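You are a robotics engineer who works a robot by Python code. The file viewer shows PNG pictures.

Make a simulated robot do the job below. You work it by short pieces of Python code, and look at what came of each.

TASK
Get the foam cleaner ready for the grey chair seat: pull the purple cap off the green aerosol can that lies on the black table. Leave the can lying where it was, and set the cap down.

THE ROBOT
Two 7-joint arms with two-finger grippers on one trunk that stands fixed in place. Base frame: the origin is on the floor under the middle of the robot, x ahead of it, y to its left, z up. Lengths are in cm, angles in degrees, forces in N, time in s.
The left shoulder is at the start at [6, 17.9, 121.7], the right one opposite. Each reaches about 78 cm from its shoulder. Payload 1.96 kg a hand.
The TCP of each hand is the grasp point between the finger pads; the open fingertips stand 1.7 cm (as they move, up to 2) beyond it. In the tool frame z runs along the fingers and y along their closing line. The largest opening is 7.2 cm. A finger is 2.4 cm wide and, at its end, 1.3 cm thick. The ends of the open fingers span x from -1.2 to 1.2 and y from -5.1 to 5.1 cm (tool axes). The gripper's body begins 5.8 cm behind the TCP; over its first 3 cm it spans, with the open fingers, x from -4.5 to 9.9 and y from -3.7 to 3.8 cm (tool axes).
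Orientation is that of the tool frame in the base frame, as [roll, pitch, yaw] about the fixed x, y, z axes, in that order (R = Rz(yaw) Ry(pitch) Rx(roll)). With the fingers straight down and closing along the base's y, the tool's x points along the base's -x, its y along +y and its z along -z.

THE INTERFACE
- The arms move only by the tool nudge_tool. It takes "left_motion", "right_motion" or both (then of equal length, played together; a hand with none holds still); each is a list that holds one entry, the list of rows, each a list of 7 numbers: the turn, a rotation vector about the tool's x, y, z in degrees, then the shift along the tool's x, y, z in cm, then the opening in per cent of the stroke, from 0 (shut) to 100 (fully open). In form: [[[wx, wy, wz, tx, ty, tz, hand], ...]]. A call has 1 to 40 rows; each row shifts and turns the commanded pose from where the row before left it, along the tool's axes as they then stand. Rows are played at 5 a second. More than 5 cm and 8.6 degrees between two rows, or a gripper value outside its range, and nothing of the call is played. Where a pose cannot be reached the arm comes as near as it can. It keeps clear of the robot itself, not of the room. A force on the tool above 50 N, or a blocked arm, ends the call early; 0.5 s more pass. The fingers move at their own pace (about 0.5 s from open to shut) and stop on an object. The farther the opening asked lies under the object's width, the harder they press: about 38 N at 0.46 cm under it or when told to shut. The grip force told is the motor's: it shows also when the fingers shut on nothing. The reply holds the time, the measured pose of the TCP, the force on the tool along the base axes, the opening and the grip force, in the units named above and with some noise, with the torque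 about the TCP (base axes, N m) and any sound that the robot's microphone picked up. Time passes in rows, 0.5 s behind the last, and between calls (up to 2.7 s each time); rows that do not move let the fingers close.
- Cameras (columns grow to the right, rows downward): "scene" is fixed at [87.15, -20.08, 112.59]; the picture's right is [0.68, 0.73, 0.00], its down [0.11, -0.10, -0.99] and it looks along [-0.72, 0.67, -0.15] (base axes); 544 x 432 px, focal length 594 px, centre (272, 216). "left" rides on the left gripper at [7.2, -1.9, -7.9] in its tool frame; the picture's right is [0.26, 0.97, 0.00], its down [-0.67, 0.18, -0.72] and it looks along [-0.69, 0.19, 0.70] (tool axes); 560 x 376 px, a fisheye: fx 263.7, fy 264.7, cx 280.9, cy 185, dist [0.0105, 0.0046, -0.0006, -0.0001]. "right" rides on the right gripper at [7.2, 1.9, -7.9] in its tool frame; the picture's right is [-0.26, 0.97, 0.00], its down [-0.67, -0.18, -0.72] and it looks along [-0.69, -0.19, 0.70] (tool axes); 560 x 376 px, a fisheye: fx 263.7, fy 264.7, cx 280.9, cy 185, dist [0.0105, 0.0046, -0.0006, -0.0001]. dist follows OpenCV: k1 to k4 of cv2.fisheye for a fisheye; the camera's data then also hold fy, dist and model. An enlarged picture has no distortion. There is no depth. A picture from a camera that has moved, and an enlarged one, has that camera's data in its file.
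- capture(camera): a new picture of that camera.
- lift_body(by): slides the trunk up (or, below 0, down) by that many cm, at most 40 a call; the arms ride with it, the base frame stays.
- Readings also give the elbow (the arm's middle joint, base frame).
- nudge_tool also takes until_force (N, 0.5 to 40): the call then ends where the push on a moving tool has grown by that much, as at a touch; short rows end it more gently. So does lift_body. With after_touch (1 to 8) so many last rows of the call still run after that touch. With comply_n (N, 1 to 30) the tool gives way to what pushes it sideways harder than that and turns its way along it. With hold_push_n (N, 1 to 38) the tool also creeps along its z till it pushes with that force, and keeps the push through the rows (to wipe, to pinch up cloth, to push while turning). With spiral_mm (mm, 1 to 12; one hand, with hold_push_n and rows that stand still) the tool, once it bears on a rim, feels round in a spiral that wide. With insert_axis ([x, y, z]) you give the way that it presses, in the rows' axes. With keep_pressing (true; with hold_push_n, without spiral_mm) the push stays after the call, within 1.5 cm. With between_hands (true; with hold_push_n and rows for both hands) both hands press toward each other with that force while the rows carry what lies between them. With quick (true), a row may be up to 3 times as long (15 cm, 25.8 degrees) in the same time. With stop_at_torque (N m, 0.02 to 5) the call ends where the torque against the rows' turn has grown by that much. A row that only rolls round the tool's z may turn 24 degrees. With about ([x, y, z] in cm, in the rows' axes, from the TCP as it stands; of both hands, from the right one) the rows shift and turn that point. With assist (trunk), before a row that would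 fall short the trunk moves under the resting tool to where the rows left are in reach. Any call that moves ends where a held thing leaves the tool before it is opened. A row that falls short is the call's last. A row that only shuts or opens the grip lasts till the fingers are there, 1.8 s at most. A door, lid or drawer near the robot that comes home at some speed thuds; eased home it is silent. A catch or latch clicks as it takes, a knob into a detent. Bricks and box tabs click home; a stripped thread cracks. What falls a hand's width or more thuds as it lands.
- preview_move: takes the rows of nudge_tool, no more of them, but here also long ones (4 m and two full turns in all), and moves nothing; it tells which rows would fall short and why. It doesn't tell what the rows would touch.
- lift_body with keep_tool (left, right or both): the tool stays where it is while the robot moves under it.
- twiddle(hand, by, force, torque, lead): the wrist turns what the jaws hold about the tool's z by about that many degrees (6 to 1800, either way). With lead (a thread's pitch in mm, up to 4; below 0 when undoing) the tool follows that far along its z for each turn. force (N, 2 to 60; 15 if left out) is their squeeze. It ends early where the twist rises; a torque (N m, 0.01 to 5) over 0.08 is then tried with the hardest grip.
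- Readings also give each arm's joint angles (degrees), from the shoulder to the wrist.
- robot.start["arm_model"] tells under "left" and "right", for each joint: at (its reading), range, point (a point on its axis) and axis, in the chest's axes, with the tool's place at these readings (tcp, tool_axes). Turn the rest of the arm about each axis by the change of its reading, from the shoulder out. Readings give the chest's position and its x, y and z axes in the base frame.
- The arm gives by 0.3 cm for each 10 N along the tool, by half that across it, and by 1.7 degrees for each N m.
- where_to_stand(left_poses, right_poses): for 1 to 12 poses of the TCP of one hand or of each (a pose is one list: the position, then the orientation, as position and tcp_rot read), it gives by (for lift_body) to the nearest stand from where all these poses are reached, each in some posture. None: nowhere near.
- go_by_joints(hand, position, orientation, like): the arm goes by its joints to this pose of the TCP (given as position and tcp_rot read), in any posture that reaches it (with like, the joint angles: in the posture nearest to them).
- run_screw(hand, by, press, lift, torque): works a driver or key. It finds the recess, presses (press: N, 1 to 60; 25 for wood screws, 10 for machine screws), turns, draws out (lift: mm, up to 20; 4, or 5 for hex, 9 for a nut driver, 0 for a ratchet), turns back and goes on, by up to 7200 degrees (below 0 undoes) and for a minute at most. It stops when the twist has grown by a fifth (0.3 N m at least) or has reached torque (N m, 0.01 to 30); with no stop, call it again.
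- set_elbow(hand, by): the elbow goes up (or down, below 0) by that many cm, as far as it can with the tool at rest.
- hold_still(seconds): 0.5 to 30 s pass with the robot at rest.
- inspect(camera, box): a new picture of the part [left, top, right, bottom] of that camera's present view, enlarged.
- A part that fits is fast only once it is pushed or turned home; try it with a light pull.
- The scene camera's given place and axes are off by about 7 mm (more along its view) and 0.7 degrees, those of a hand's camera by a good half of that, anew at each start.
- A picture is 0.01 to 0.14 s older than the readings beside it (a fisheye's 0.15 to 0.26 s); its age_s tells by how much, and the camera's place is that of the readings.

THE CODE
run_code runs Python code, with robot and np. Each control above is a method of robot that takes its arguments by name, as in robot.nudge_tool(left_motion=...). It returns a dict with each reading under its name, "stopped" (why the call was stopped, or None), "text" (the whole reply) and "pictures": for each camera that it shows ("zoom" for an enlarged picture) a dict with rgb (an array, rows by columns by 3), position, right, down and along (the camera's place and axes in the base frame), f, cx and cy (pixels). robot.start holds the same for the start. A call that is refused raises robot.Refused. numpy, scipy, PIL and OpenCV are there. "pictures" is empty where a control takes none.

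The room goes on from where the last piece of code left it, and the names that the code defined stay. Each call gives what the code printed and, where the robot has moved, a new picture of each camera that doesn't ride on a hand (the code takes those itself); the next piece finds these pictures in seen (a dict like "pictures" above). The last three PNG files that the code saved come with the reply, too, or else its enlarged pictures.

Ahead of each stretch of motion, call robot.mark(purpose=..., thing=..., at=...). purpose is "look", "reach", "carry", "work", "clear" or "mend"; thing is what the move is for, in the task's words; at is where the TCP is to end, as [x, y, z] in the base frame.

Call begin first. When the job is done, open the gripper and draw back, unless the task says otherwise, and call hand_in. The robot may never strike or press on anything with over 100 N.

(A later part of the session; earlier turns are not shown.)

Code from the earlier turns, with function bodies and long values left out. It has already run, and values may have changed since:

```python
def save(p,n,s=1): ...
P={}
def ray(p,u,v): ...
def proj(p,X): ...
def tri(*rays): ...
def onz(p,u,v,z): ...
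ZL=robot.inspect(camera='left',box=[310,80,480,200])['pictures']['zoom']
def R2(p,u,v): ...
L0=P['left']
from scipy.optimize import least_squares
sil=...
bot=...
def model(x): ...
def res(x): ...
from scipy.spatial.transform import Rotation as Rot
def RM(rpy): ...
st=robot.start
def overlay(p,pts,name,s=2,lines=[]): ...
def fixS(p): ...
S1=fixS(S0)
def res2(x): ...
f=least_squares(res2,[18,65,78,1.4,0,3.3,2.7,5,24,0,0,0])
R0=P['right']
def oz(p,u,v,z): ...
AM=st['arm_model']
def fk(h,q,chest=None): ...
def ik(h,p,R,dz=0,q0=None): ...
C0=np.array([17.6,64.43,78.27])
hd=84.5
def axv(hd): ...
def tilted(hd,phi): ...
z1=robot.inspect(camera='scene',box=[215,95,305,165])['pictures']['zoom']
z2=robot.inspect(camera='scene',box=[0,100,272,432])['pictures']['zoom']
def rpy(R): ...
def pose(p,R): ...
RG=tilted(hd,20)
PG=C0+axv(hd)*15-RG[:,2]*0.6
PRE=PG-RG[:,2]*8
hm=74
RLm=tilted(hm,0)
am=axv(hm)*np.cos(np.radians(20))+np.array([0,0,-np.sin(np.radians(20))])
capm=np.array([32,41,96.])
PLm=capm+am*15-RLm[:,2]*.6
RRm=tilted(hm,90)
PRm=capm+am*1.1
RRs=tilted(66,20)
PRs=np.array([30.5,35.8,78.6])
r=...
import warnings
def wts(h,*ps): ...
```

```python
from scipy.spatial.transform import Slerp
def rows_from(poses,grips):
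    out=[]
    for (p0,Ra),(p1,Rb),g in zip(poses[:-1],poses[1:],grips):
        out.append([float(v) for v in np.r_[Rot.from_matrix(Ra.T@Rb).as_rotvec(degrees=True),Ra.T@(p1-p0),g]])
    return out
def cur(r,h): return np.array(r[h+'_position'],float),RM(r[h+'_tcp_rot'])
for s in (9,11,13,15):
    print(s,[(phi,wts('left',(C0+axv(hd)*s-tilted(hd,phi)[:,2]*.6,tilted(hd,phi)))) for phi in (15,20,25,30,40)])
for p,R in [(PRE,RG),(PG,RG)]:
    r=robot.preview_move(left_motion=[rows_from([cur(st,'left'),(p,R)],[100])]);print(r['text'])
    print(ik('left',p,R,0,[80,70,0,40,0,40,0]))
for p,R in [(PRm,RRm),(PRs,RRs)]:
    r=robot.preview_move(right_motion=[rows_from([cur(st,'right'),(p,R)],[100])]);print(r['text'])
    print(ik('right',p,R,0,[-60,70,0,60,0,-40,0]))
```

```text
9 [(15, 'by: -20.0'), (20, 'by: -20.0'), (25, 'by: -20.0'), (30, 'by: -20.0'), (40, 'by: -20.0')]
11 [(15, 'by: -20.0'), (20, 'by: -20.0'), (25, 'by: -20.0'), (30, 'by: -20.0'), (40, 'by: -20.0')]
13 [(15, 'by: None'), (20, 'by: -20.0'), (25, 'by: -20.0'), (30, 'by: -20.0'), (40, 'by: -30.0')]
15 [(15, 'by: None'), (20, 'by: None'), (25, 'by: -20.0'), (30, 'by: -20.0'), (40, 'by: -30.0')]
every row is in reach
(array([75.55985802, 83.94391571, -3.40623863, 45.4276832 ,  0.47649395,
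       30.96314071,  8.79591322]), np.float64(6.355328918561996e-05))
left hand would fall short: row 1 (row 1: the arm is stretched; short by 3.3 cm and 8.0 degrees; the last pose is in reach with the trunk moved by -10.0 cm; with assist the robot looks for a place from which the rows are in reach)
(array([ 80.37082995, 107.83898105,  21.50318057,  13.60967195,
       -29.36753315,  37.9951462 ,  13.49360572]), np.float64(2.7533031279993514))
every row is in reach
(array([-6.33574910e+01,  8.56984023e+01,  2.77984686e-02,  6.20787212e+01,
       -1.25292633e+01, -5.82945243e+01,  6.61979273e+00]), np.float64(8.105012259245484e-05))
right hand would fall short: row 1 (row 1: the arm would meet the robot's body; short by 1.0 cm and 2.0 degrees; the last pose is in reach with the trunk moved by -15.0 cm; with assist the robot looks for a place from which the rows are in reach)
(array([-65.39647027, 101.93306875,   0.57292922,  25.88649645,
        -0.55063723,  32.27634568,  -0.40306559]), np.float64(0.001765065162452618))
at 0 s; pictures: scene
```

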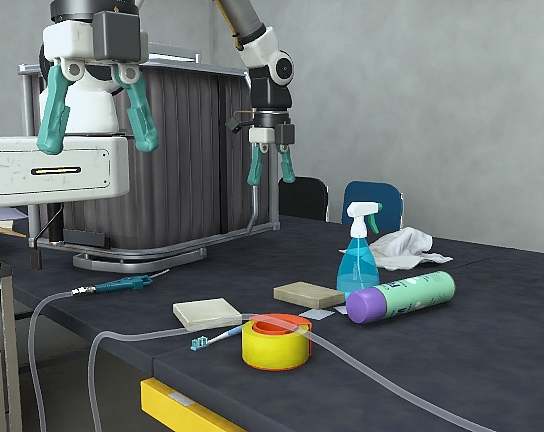

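```python
from scipy.interpolate import CubicSpline
def path(way,n=None,vmax=3.5,wmax=7.5):
    # smooth path through poses; returns n+1 poses
    ps=np.array([w[0] for w in way]);Rs=Rot.from_matrix([w[1] for w in way])
    seg=[max(np.linalg.norm(ps[i+1]-ps[i])/vmax,np.degrees((Rs[i].inv()*Rs[i+1]).magnitude())/wmax,1e-3) for i in range(len(way)-1)]
    t=np.r_[0,np.cumsum(seg)];T=t[-1]
    if n is None: n=int(np.ceil(T))+2
    w=np.minimum(1,np.minimum(np.arange(1,n+1),np.arange(n,0,-1))/3.)
    u=np.clip(np.r_[0,np.cumsum(w)]/w.sum()*T,0,T)
    cs=CubicSpline(t,ps,bc_type='natural');sl=Slerp(t,Rs)
    return [(cs(x),sl(x).as_matrix()) for x in u]
def mk(way,g,n=None,**k):
    ps=path(way,n,**k);n=len(ps)-1
    gs=[g]*n if np.isscalar(g) else list(np.linspace(g[0],g[1],n))
    return rows_from(ps,gs)
def show(r):
    print('stopped',r['stopped'],'t',r['time_s'])
    for h in ('left','right'):
        print(h,*[r[h+'_'+k] for k in ('position','tcp_rot','contact_force','ft_torque','finger_gap','gripper_force','joint angles')])
    print('chest',r['chest position'],[l for l in r['text'].split('\n') if 'sound' in l or 'heard' in l])
robot.mark(purpose='reach',thing='green aerosol can',at=[float(v) for v in PG])
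r=robot.lift_body(by=-16);show(r)
rows=mk([cur(r,'left'),(PRE,RG)],100)
pv=robot.preview_move(left_motion=[rows+mk([(PRE,RG),(PG,RG)],100)]);print(pv['text'],len(rows))
if r['stopped'] is None and 'every row is in reach' in pv['text']:
    r=robot.nudge_tool(left_motion=[rows]);show(r);print(PRE,rpy(RG))
    L1=robot.capture(camera='left')['pictures']['left']
    def canlines(c,a,R=3.28):
        u=np.cross(a,[0,0,1.]);u/=np.linalg.norm(u);v=np.cross(u,a)
        return [[c+a*s+rr*(u*np.cos(t)+v*np.sin(t)) for t in np.linspace(0,2*np.pi,50)] for s,rr in [(0,2.79),(4.66,R),(15,R),(26.15,R)]]
    overlay(L1,[PG],'l.png',lines=canlines(C0,axv(hd)))
```

```text
stopped None t 2.6
left [6.9, 52.79, 87.77] [-179.9, -0.1, 179.9] [0.0, 0.5, 0.6] [0.0, 0.0, 0.0] 7.2 0.0 [88.6, 21.3, -0.3, 121.4, 0.1, 37.3, -88.9]
right [40.09, 2.67, 95.75] [-179.7, 0.0, 180.0] [0.2, -0.6, 0.5] [-0.01, -0.01, 0.01] 7.22 0.0 [-22.4, 19.7, 10.0, 106.0, -4.2, 54.7, 34.1]
chest [0.03, 0.09, 105.54] []
every row is in reach 14
stopped None t 5.9
left [18.71, 76.36, 86.33] [-179.8, 19.8, -95.5] [0.2, 0.1, 0.0] [0.01, 0.01, -0.01] 7.2 0.0 [66.4, 59.1, -19.4, 63.2, 20.3, 40.7, -2.6]
right [40.14, 2.66, 95.7] [-179.8, 0.0, 180.0] [0.4, 0.6, 0.7] [0.0, 0.04, -0.01] 7.22 0.0 [-22.3, 19.7, 10.0, 106.1, -4.1, 54.6, 34.0]
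chest [0.18, 0.17, 105.63] []
[18.75576816 76.43311124 86.35135654] [-180.    20.   -95.5]
at 6 s; pictures: scene, l.png
```

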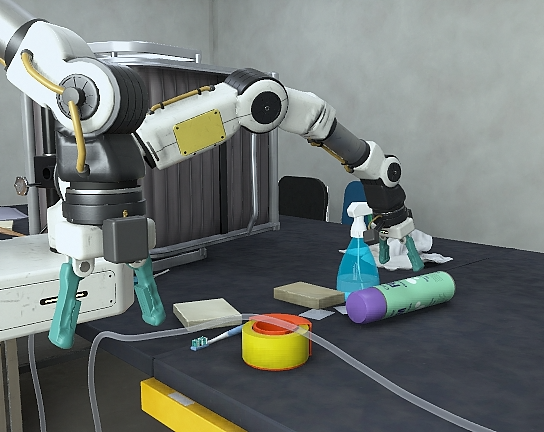

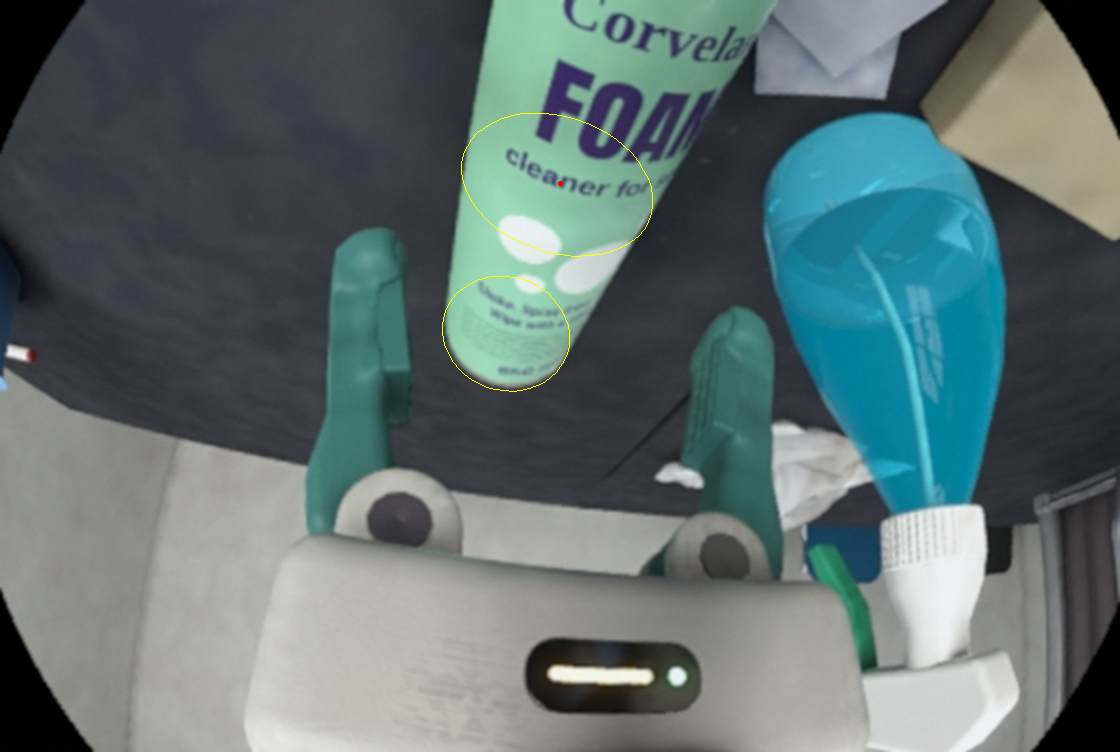

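```python
ZL1=robot.inspect(camera='left',box=[150,20,400,300])['pictures']['zoom']
print({k:v for k,v in ZL1.items() if k!='rgb'})
pl,Rl=cur(r,'left')
overlay(ZL1,[PG],'l.png',lines=canlines(C0,axv(hd)))
im=ZL1['rgb'].astype(float)
pts=[]
for v in range(20,330,20):
    g=im[v,:,1];m=(g>125)&(g-im[v,:,0]>20)&(g-im[v,:,2]>8)
    idx=np.where(m)[0]
    if len(idx): print(v,idx[0],idx[-1], g[idx[0]-4:idx[0]+3].astype(int), g[idx[-1]-3:idx[-1]+8].astype(int))
```

```text
{'position': array([19.72, 66.95, 91.15]), 'right': array([-0.9843, -0.1518, -0.0898]), 'down': array([-0.1453,  0.4098,  0.9005]), 'along': array([-0.1   ,  0.8994, -0.4254]), 'f': 431.8, 'cx': 294.2, 'cy': 340.8, 'age_s': 0.213}
20 224 475 [ 45  45  58 121 182 197 198] [ 59 105 137 131 103  93 131 154 154 140  91]
40 222 468 [ 49  50  54 111 178 194 198] [127 143 151 160 153 102  48  33  33  33  33]
60 220 456 [ 52  52  55 100 162 183 188] [138 137 135 134 122  83  45  35  34  34  34]
80 218 442 [ 49  51  52  93 160 189 194] [111 134 139 128  93  57  45  40  35  36  37]
100 216 414 [ 51  51  53  82 146 184 189] [147 146 146 139 105  58  36  34  34  34  34]
120 214 403 [ 48  49  50  72 137 186 191] [150 147 146 137 100  54  34  33  35  33  39]
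140 212 392 [ 52  53  51  67 133 190 199] [132 148 148 138  98  55  39  37  35  37  50]
160 211 396 [ 56  53  61 122 182 196 199] [143 139 137 133 111  74  49  45  45  45  44]
180 209 385 [ 57  59  64 119 184 198 203] [145 146 143 129  92  55  44  45  44  41  43]
200 207 373 [ 57  57  60 110 176 196 203] [161 157 155 153 113  62  41  41  43  43  43]
220 205 359 [ 54  53  56  99 166 193 198] [170 167 165 174 191 179 128  66  41  42  40]
240 203 324 [ 55  54  55  93 162 193 199] [198 205 213 220 223 224 223 223 221 220 218]
260 201 337 [ 60  61  60  87 150 192 200] [196 177 157 142 106  63  49  49  49  49  49]
280 121 325 [141 139 140 138 137 136 133] [161 145 147 143 107  65  53  51  49  50  50]
300 129 313 [140 137 136 134 132 129 127] [163 150 139 131 103  69  56  55  56  55  55]
320 202 301 [ 68  74  92 122 171 208 217] [155 152 145 139 110  71  52  52  53  53  53]
at 6 s; pictures: l.png
```

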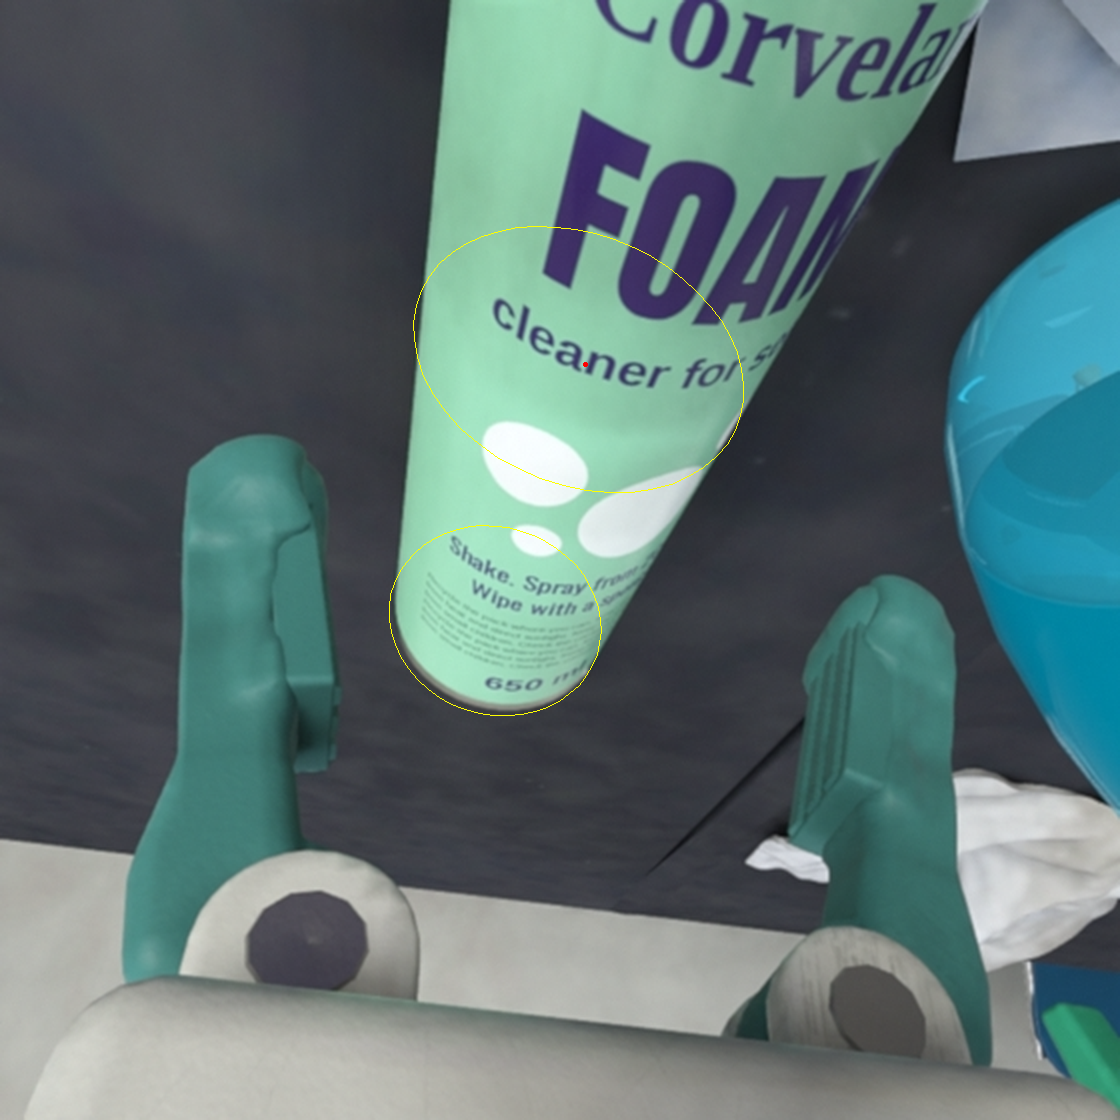

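```python
def toolray(p,u,v,pl,Rl):
    o,d=R2(p,u,v);return Rl.T@(o-pl),Rl.T@d
for A,B,w in [((333,685),(847,772),5.76),((307,941),(878,1012),5.03),((311,528),(862,630),7.4)]:
    o,d1=toolray(ZL1,*A,pl,Rl);_,d2=toolray(ZL1,*B,pl,Rl)
    o=np.array([7.2,-1.9,-7.9])
    t=np.linalg.lstsq(np.stack([-d1,d2],1),np.array([0,w,0]),rcond=None)[0];print((o+t[0]*d1).round(2),(o+t[1]*d2).round(2))
e=[(223,20),(219.2,60),(215.4,100),(210,160),(206.1,200),(200.4,260),(468.9,40),(442.8,80),(396.9,160),(373.9,200),(337.9,260),(313.9,300)]
sil.append((ZL1,[(2*u+.5,2*v+.5) for u,v in e]))
bot.append((ZL1,[(396,630),(415,668),(450,698),(500,713),(550,704),(585,678)]))
f=least_squares(res2,f.x);print(f.x.round(2),np.degrees(f.x[3:5]),np.std(f.fun))
print('bubble',tri(R2(ZL,550,751),R2(ZL1,535,464)),tri(R2(ZL,615,763),R2(ZL1,536,540)))
print('sachet',tri(R2(ZL,531,440),R2(ZL1,954,161)))
c,a=model(f.x);print(c+15*a,C0+15*axv(hd))
# from the near view only
def r1(x):
    c=np.array([x[0],79.36,x[1]]);a=axv(x[2]);out=[]
    for u,v in e:
        o,d=ray(ZL1,u,v);n=np.cross(d,a);n/=np.linalg.norm(n);out.append(abs((o-c)@n)-3.28)
    return out
g=least_squares(r1,[19,78.3,84.5]);print(g.x,np.std(g.fun))
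```

```text
[ 0.43 -2.76 -1.75] [ 0.46  3.   -1.72]
[ 0.49 -2.4  -4.56] [ 0.49  2.63 -4.57]
[ 0.3  -3.54  0.85] [0.45 3.86 0.96]
[ 1.762e+01  6.445e+01  7.819e+01  1.480e+00  0.000e+00  3.240e+00
  2.790e+00  4.700e+00  2.622e+01  4.000e-02  1.100e-01 -4.100e-01] [8.45772843e+01 6.59767497e-04] 0.06121567353895193
bubble (array([19.66678205, 79.00974212, 81.35095693]), [0.08759622435655773, 0.08759622435656687]) (array([19.43403749, 81.15010446, 81.50353723]), [0.05143126211199737, 0.05143126211201634])
sachet (array([12.865985  , 76.24072739, 74.91129089]), [0.1678323703607615, 0.16783237036072454])
[19.03314051 79.38434355 78.18872987] [19.03768629 79.36094298 78.27      ]
[18.96570663 77.81368675 84.62310217] 0.015146494345086716
at 6 s; pictures: none, as the robot has not moved
```

```python
CM=np.array([19.1,79.37,78.1]);PG=CM-RG[:,2]*0.55
robot.mark(purpose='reach',thing='green aerosol can',at=[float(v) for v in PG])
rows=mk([cur(r,'left'),(PG,RG)],100,vmax=2)
r=robot.nudge_tool(left_motion=[rows],until_force=8);show(r)
if r['stopped'] is None:
    r=robot.nudge_tool(left_motion=[[[0,0,0,0,0,0,0]]]);show(r)
L2=robot.capture(camera='left')['pictures']['left'];save(L2,'l.png',2)
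zz=robot.inspect(camera='scene',box=[320,200,480,340])['pictures']['zoom'];save(zz,'z.png',2)
```

```text
stopped None t 9.7
left [18.92, 79.06, 78.81] [179.8, 20.2, -95.7] [0.4, -0.3, 1.8] [-0.03, 0.01, 0.01] 7.2 0.4 [69.9, 76.9, -18.8, 43.7, 20.7, 41.5, -0.1]
right [40.23, 2.84, 95.6] [-179.8, 0.0, 180.0] [0.1, -0.9, -0.8] [0.02, 0.02, 0.01] 7.22 0.0 [-22.3, 19.7, 10.0, 106.1, -4.1, 54.6, 34.0]
chest [0.18, 0.15, 105.63] []
stopped None t 10.5
left [18.91, 79.07, 78.8] [179.9, 20.3, -95.6] [-0.4, -0.2, 2.4] [-0.13, 0.04, 0.02] 7.1 31.9 [69.9, 76.7, -18.6, 44.2, 20.8, 41.0, -0.2]
right [40.22, 2.87, 95.6] [-179.8, 0.0, 180.0] [-0.1, -0.1, 0.9] [0.03, 0.01, -0.02] 7.22 0.1 [-22.3, 19.7, 10.0, 106.1, -4.1, 54.6, 34.1]
chest [0.16, 0.16, 105.63] []
at 11 s; pictures: scene, l.png, z.png
```

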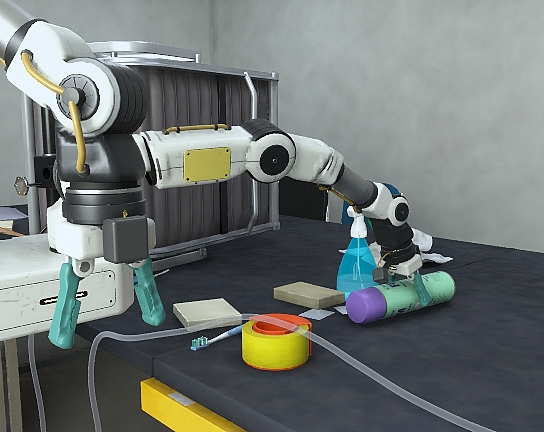

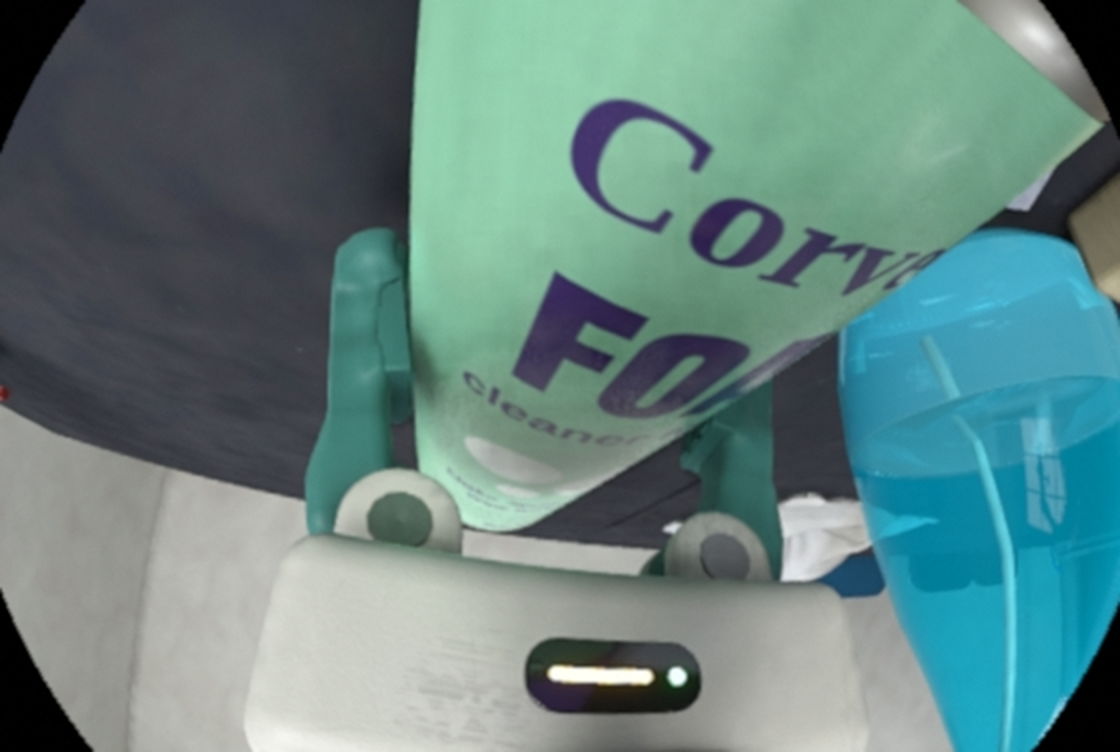

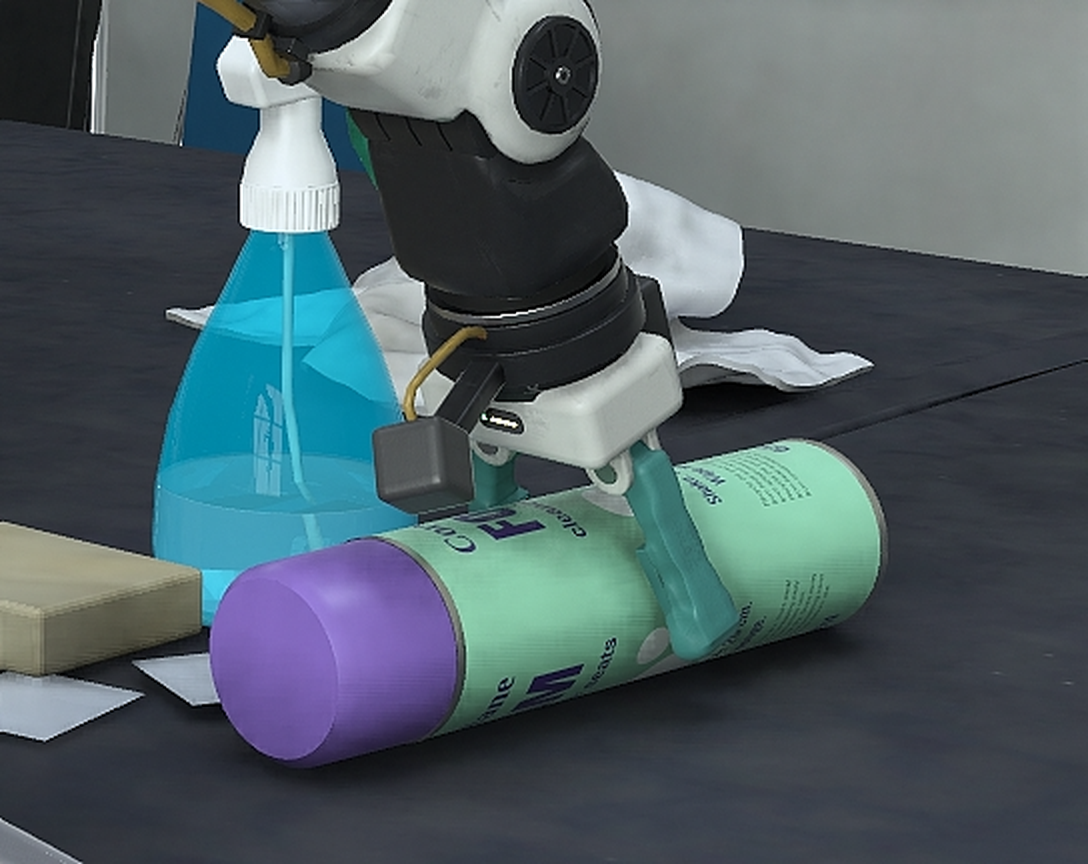

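```python
PGm,RGm=cur(r,'left')
cap_t=RGm.T@(CM-15*axv(hd)-PGm);a_t=RGm.T@axv(hd);print(cap_t,a_t)
hm=72
RLm=tilted(hm,10);capm=np.array([32.5,41,95.]);PLm=capm-RLm@cap_t;am=RLm@a_t
robot.mark(purpose='carry',thing='green aerosol can',at=[float(v) for v in PLm])
UP=PGm+np.array([0.3,-0.8,3.5])
r=robot.nudge_tool(left_motion=[mk([cur(r,'left'),(UP,RG)],0,vmax=1.5)]);show(r)
L3=robot.capture(camera='left')['pictures']['left'];save(L3,'l.png',2)
zz=robot.inspect(camera='scene',box=[320,200,480,340])['pictures']['zoom'];save(zz,'z.png',2)
RRm=tilted(hm,100);PRm=capm+am*1.1;PRw=capm-am*7
print(PLm,PRm,PRw)
wl=[cur(r,'left'),(np.array([23,74.5,88]),tilted(81,17)),(PLm,RLm)]
wr=[cur(r,'right'),(PRw,RRm)]
n=18
print(robot.preview_move(left_motion=[mk(wl,0,n)+[[0]*7]*3],right_motion=[mk(wr,100,n)+mk([(PRw,RRm),(PRm,RRm)],100,3)])['text'])
```

```text
[14.01375455 -0.1782531  -4.43780606] [-0.93788751  0.00113981  0.34693764]
stopped None t 12.7
left [19.4, 78.3, 82.25] [179.9, 20.1, -95.6] [0.3, 0.4, -5.0] [-0.02, -0.01, -0.01] 7.1 31.5 [68.0, 69.1, -18.9, 52.1, 20.4, 41.2, -0.7]
right [40.11, 2.67, 95.66] [-179.7, 0.0, 180.0] [-1.0, 0.3, -0.3] [0.01, 0.05, 0.01] 7.22 0.1 [-22.2, 19.5, 10.0, 106.2, -4.1, 54.6, 34.0]
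chest [0.04, 0.32, 105.66] []
[36.83330342 54.91337575 93.06307713] [32.83324813 42.02968964 94.80331514] [30.37933008 34.44742958 96.25163096]
every row is in reach
at 13 s; pictures: scene, l.png, z.png
```

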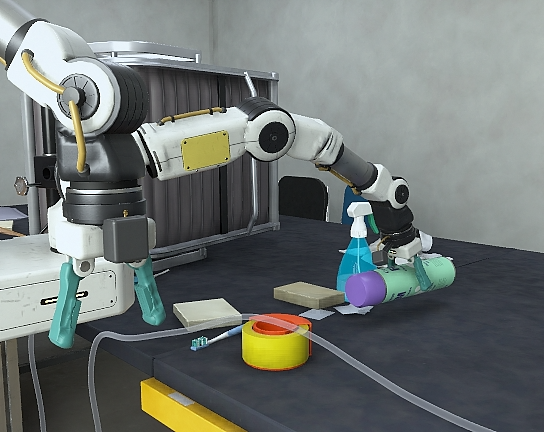

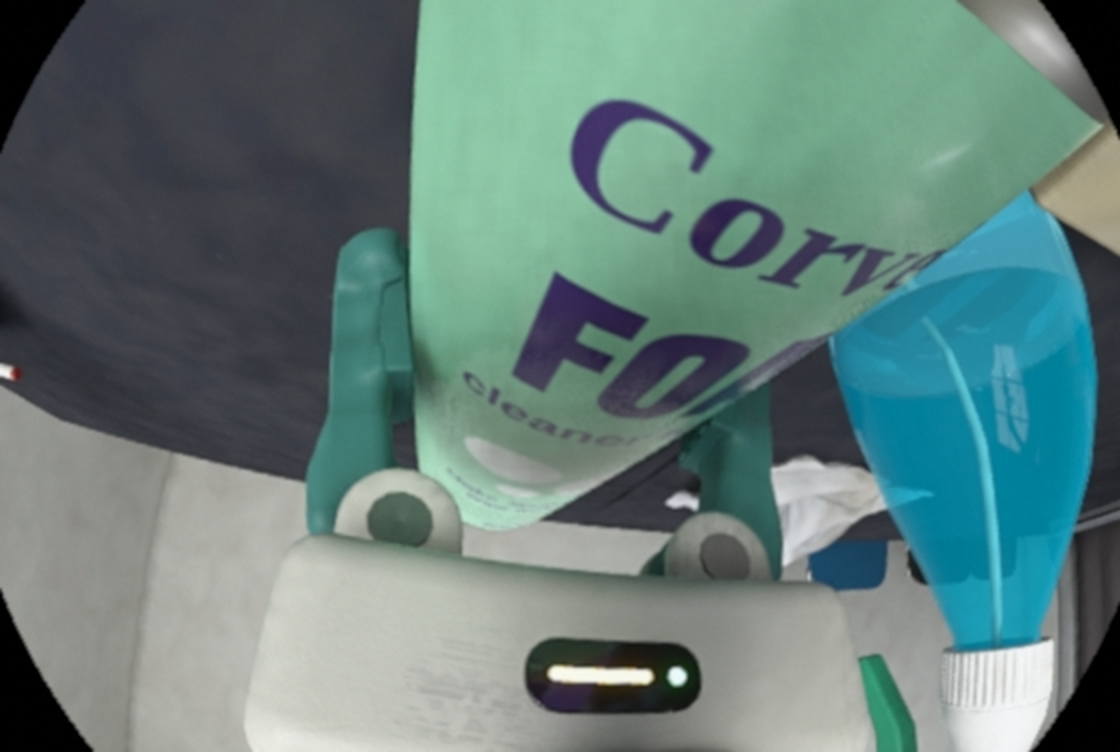

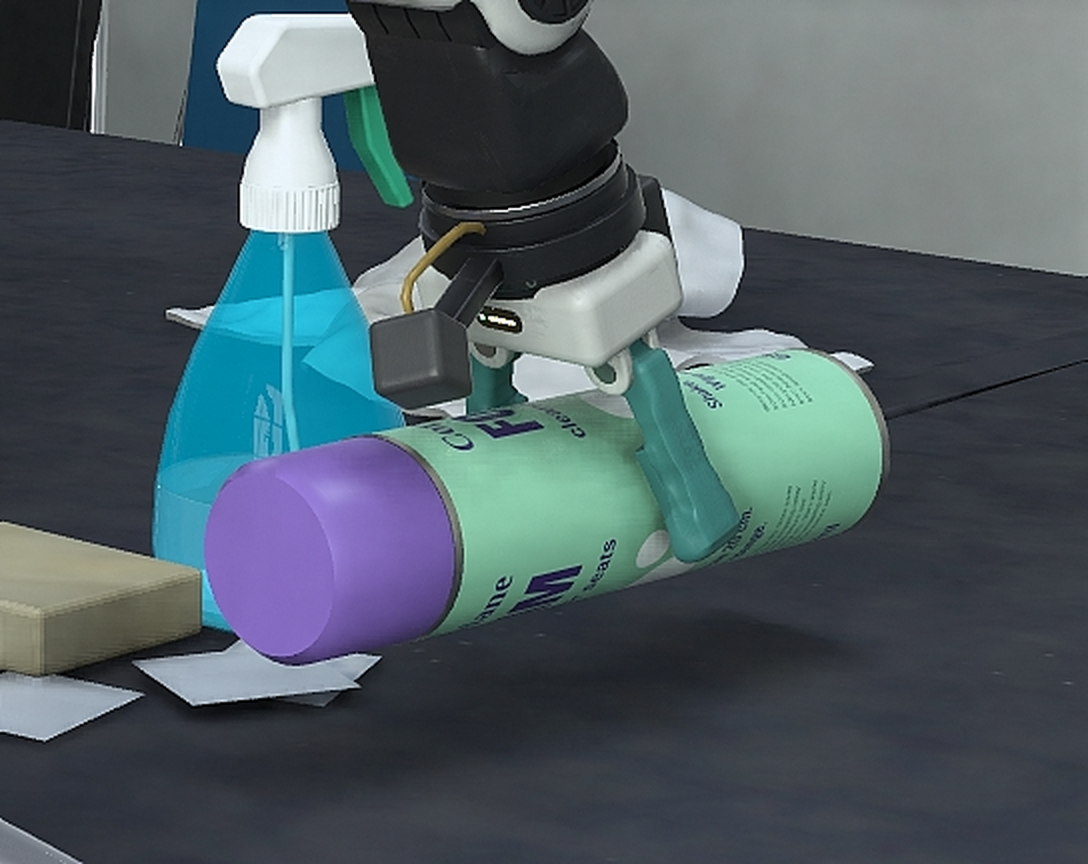

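```python
PRw=capm-am*5.5
wr=[cur(r,'right'),(PRw,RRm)]
n=18
robot.mark(purpose='carry',thing='green aerosol can',at=[float(v) for v in PLm])
r=robot.nudge_tool(left_motion=[mk(wl,0,n)],right_motion=[mk(wr,100,n)]);show(r)
pl,Rl=cur(r,'left');c=pl+Rl@cap_t;a=Rl@a_t
R1=robot.capture(camera='right')['pictures']['right'];overlay(R1,[],'r.png',lines=canlines(c,a))
ZR1=robot.inspect(camera='right',box=[140,20,430,310])['pictures']['zoom'];overlay(ZR1,[],'rz.png',lines=canlines(c,a)[:2])
u,v=proj(S1,c)[0]
ZS1=fixS(robot.inspect(camera='scene',box=[int(u-80),int(v-65),int(u+90),int(v+65)])['pictures']['zoom']);overlay(ZS1,[],'z.png',lines=canlines(c,a))
```

```text
stopped None t 18.0
left [36.75, 55.01, 93.11] [-179.9, 9.7, -107.3] [0.8, 0.4, -5.4] [-0.01, -0.01, 0.0] 7.1 31.5 [42.7, 32.1, -7.8, 92.6, 0.5, 46.5, 23.2]
right [30.66, 35.81, 96.22] [0.7, 80.1, 72.6] [0.4, 0.0, 0.5] [0.05, 0.01, 0.02] 7.22 0.0 [-88.2, 58.0, -30.6, 101.5, 3.5, -75.1, 24.5]
chest [0.23, 0.28, 105.73] []
at 18 s; pictures: scene, r.png, rz.png, z.png
```

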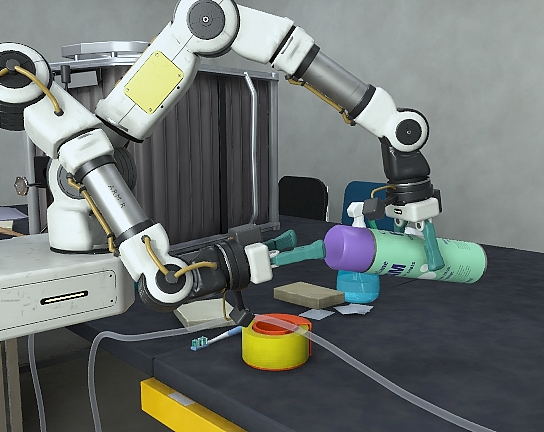

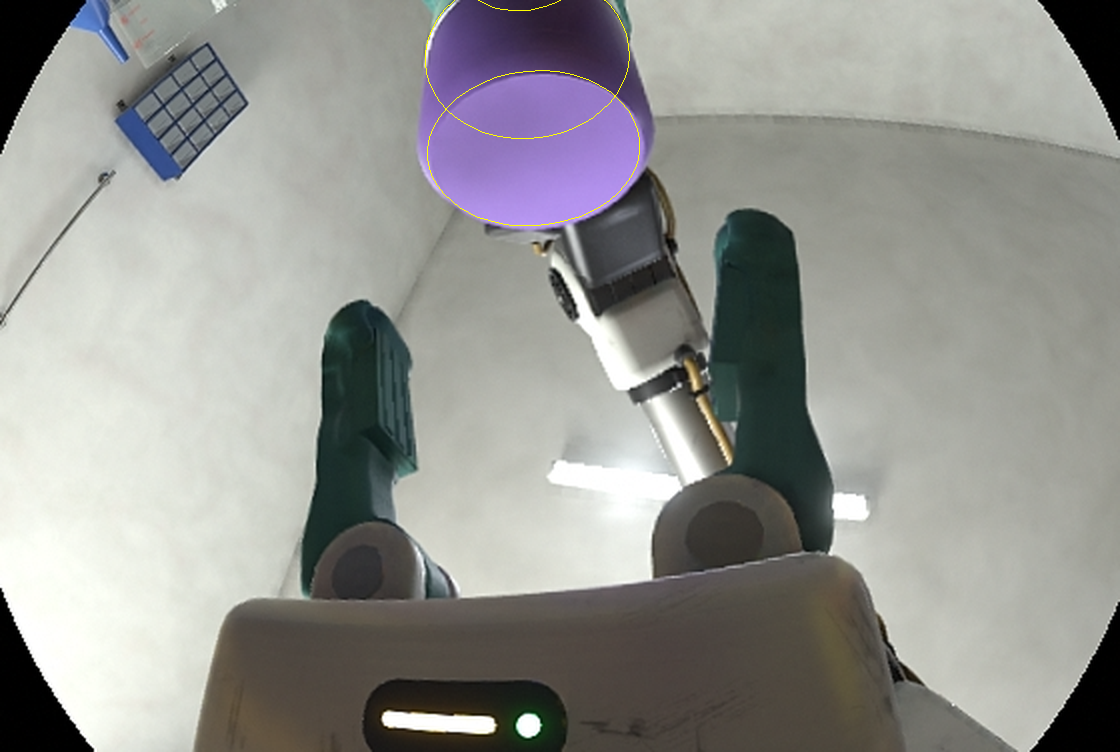

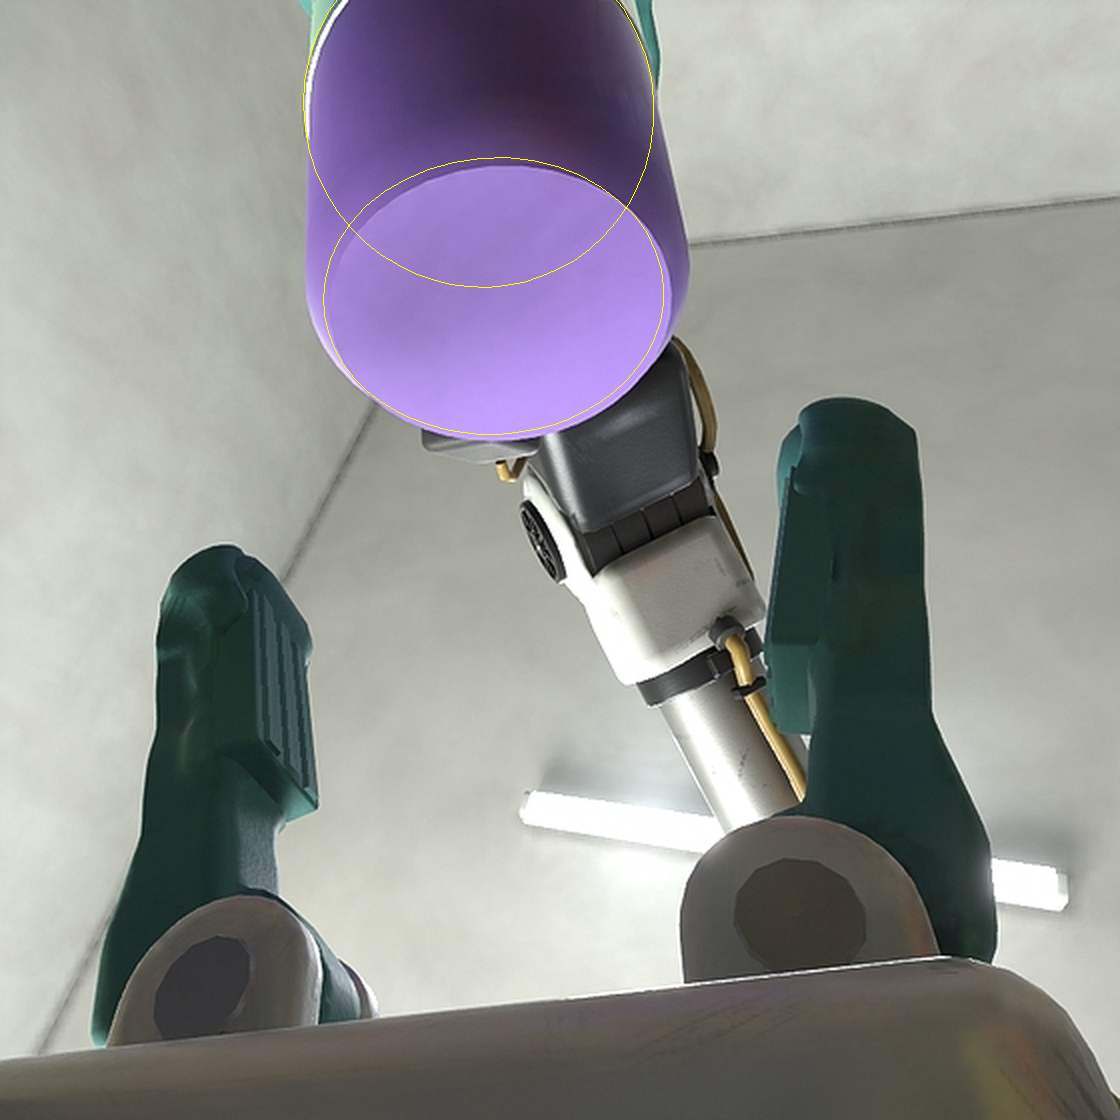

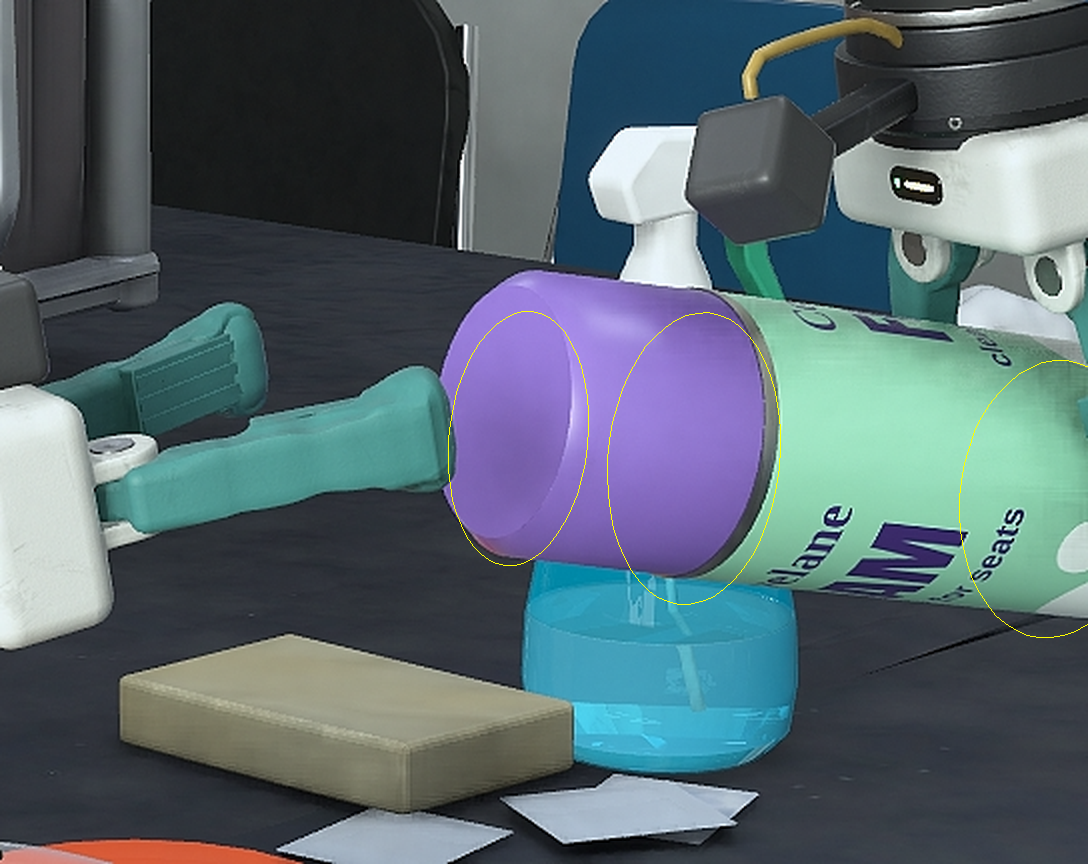

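```python
pr,Rr=cur(r,'right')
for A,B,w in [((256,739),(777,645),5.76),((201,987),(799,910),5.03)]:
    _,d1=toolray(ZR1,*A,pr,Rr);_,d2=toolray(ZR1,*B,pr,Rr)
    o=np.array([7.2,1.9,-7.9])
    t=np.linalg.lstsq(np.stack([-d1,d2],1),np.array([0,w,0]),rcond=None)[0];print((o+t[0]*d1).round(2),(o+t[1]*d2).round(2))
tp=[(500,167),(570,176),(630,213),(665,265),(670,320),(640,380),(580,424),(500,440),(420,428),(360,385),(331,320),(342,255),(385,205),(440,176)]
def r2(x):
    out=[]
    for u,v in tp:
        o,d=R2(ZR1,u,v);X=o+d*((x-o)@a)/(d@a);out.append(np.linalg.norm(X-x)-2.79)
    return out+list((x-c)*0.1)
g=least_squares(r2,c);print('cam',Rr.T@(g.x-pr),'kin',Rr.T@(c-pr),'axis',Rr.T@a,np.std(g.fun))
```

```text
[ 1.27 -3.03 -2.41] [ 1.27  2.73 -2.42]
[ 1.37 -2.71 -5.24] [ 1.38  2.32 -5.2 ]
cam [ 1.94432354 -0.11227949  5.17865973] kin [ 2.03983889 -0.20076857  5.31292377] axis [0.35021041 0.01369294 0.93657097] 0.014343328338208252
at 18 s; pictures: none, as the robot has not moved
```

```python
cc=pr+Rr@np.array([1.88,-0.07,5.3])
PRg=cc+a*0.9
robot.mark(purpose='reach',thing='purple cap',at=[float(v) for v in PRg])
rows=mk([(pr,Rr),(PRg,Rr)],100,vmax=1.0)
r=robot.nudge_tool(right_motion=[rows],until_force=3.5);show(r)
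p_,R_=cur(r,'right');print('depth',(p_-cc)@a)
if (p_-cc)@a>-0.3:
    r=robot.nudge_tool(right_motion=[[[0,0,0,0,0,0,0]]]);show(r)
ZR2=robot.inspect(camera='right',box=[140,20,430,310])['pictures']['zoom'];save(ZR2,'rz.png',2)
boxm=[int(u-80),int(v-65),int(u+90),int(v+65)]
zz=robot.inspect(camera='scene',box=[260,170,500,330])['pictures']['zoom'];save(zz,'z.png',2)
```

```text
stopped stopped in row 9 (right hand): the force on the tool changed by as much as was asked; the commanded pose now lies on the row's line, as far along as the tool got t 21.5
left [36.77, 55.01, 93.11] [-179.8, 9.6, -107.1] [1.0, -0.1, -4.7] [-0.02, -0.01, 0.15] 7.1 31.2 [42.6, 32.1, -7.9, 92.6, 0.5, 46.5, 23.4]
right [32.79, 41.73, 95.21] [0.8, 80.0, 72.8] [-2.1, -0.1, -0.4] [-0.06, -0.05, 0.02] 7.22 0.2 [-81.6, 65.4, -25.3, 82.4, 2.9, -65.5, 21.7]
chest [0.24, 0.29, 105.7] []
depth 0.7427111846151536
stopped None t 22.6
left [36.82, 55.08, 93.07] [-180.0, 9.7, -106.7] [3.2, -0.8, -5.8] [0.02, 0.08, 0.38] 7.1 31.2 [42.4, 32.2, -8.1, 92.4, 0.4, 46.7, 24.1]
right [32.81, 41.71, 95.26] [0.8, 80.0, 73.1] [-2.5, -0.5, 0.4] [0.0, -0.03, 0.02] 6.76 38.1 [-81.5, 65.3, -25.3, 82.5, 2.5, -65.6, 22.0]
chest [0.25, 0.3, 105.7] []
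at 23 s; pictures: scene, rz.png, z.png
```

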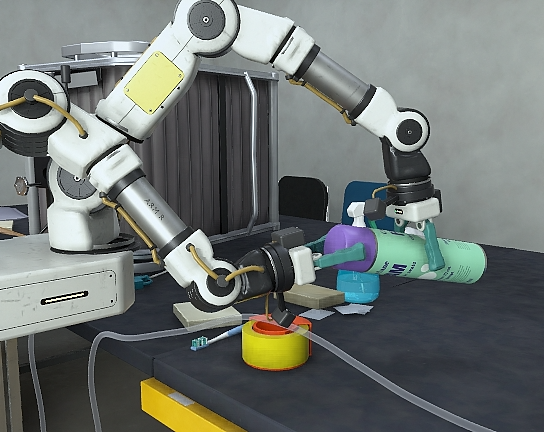

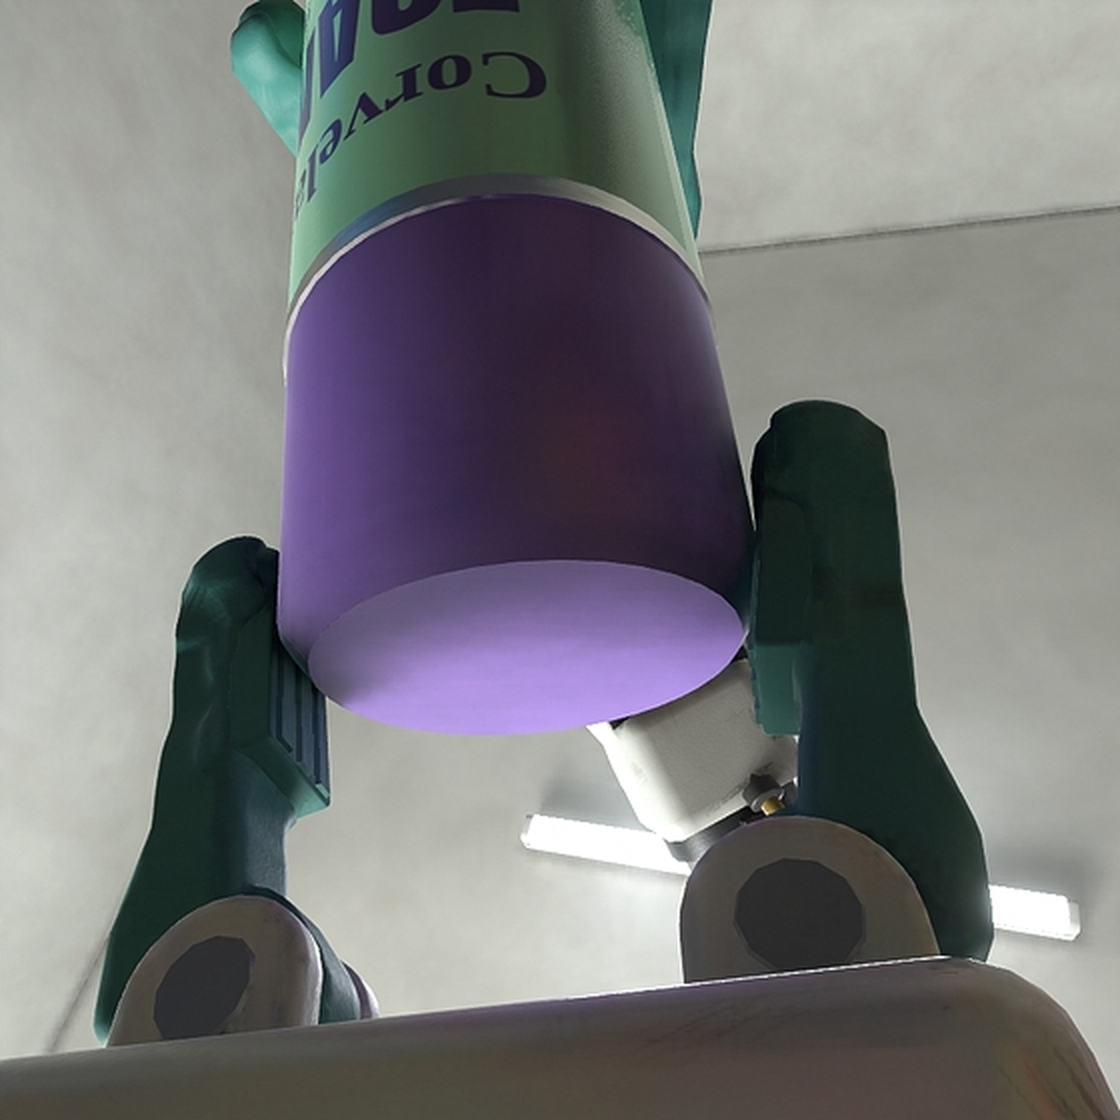

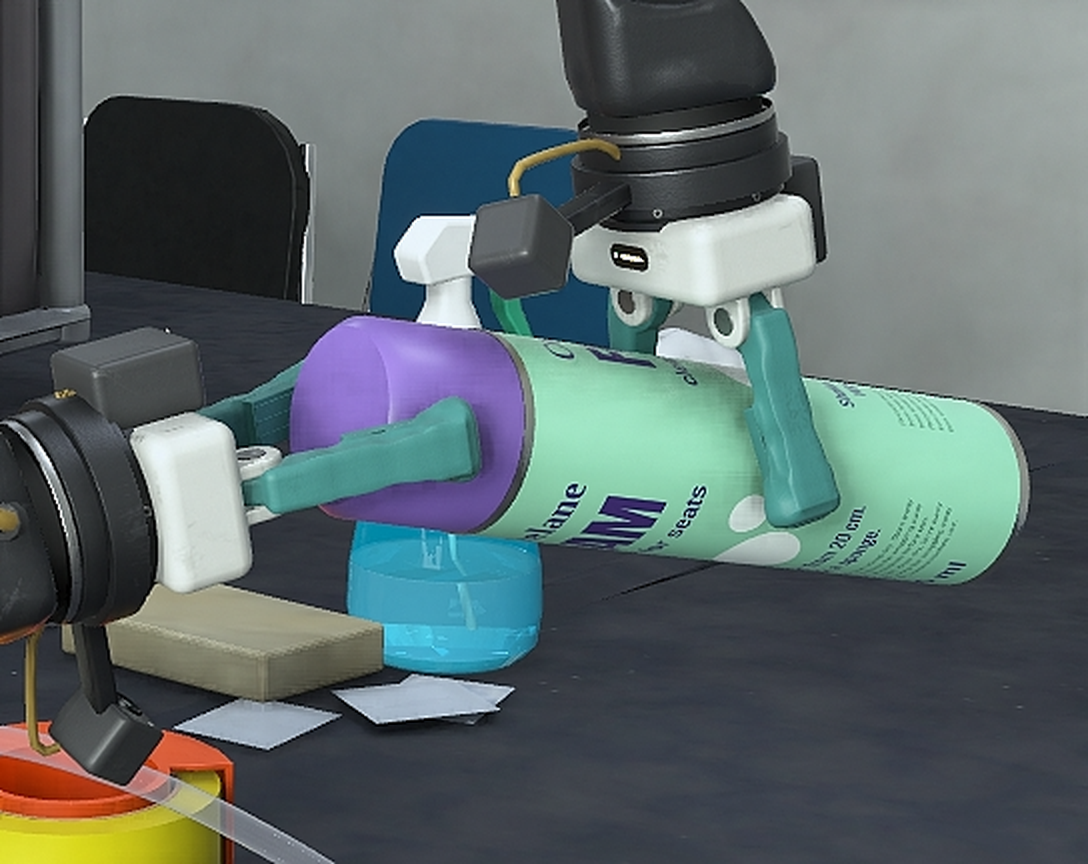

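```python
pr,Rr=cur(r,'right');pl,Rl=cur(r,'left')
cap_r=Rr.T@(cc-pr);a_r=Rr.T@a
robot.mark(purpose='work',thing='purple cap',at=[float(v) for v in pr-a*6])
rows=[[0,0,0,*[float(v) for v in (-a_r*0.25+np.array([0,0.05 if i<2 else 0,0]))],0] for i in range(10)]
r=robot.nudge_tool(right_motion=[rows]);show(r);print(r['text'][-400:])
ZR2=robot.inspect(camera='right',box=[140,20,430,310])['pictures']['zoom'];save(ZR2,'rz.png',2)
zz=robot.inspect(camera='scene',box=[260,170,500,330])['pictures']['zoom'];save(zz,'z.png',2)
save(robot.capture(camera='left')['pictures']['left'],'l.png',2)
```

```text
stopped None t 24.9
left [36.77, 55.07, 93.09] [-179.9, 9.6, -107.4] [-0.6, 0.9, -6.2] [-0.02, 0.04, -0.01] 7.1 31.1 [42.7, 32.1, -7.8, 92.6, 0.5, 46.5, 23.2]
right [32.05, 39.42, 95.78] [0.9, 80.1, 73.0] [0.8, -0.3, 0.5] [0.0, -0.05, 0.01] 6.71 36.5 [-82.7, 61.3, -25.5, 90.6, 1.8, -69.5, 21.8]
chest [0.24, 0.29, 105.7] ['heard: pop']
: [0.0, -0.05, 0.01]
right_finger_gap: 6.71
right_gripper_force: 36.5
right_joint angles: [-82.7, 61.3, -25.5, 90.6, 1.8, -69.5, 21.8]
right_elbow: [10.83, 7.02, 115.78]
right joints allow a turn about the tool's z of: [240.0, 0.0]
trunk travel left (down, up): [-60.2, 38.8]
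chest position: [0.24, 0.29, 105.7]
chest axes: [[1.0, 0.0, -0.0015], [0.0, 1.0, -0.0029], [0.0015, 0.0029, 1.0]]
heard: pop
at 25 s; pictures: scene, rz.png, z.png, l.png
```

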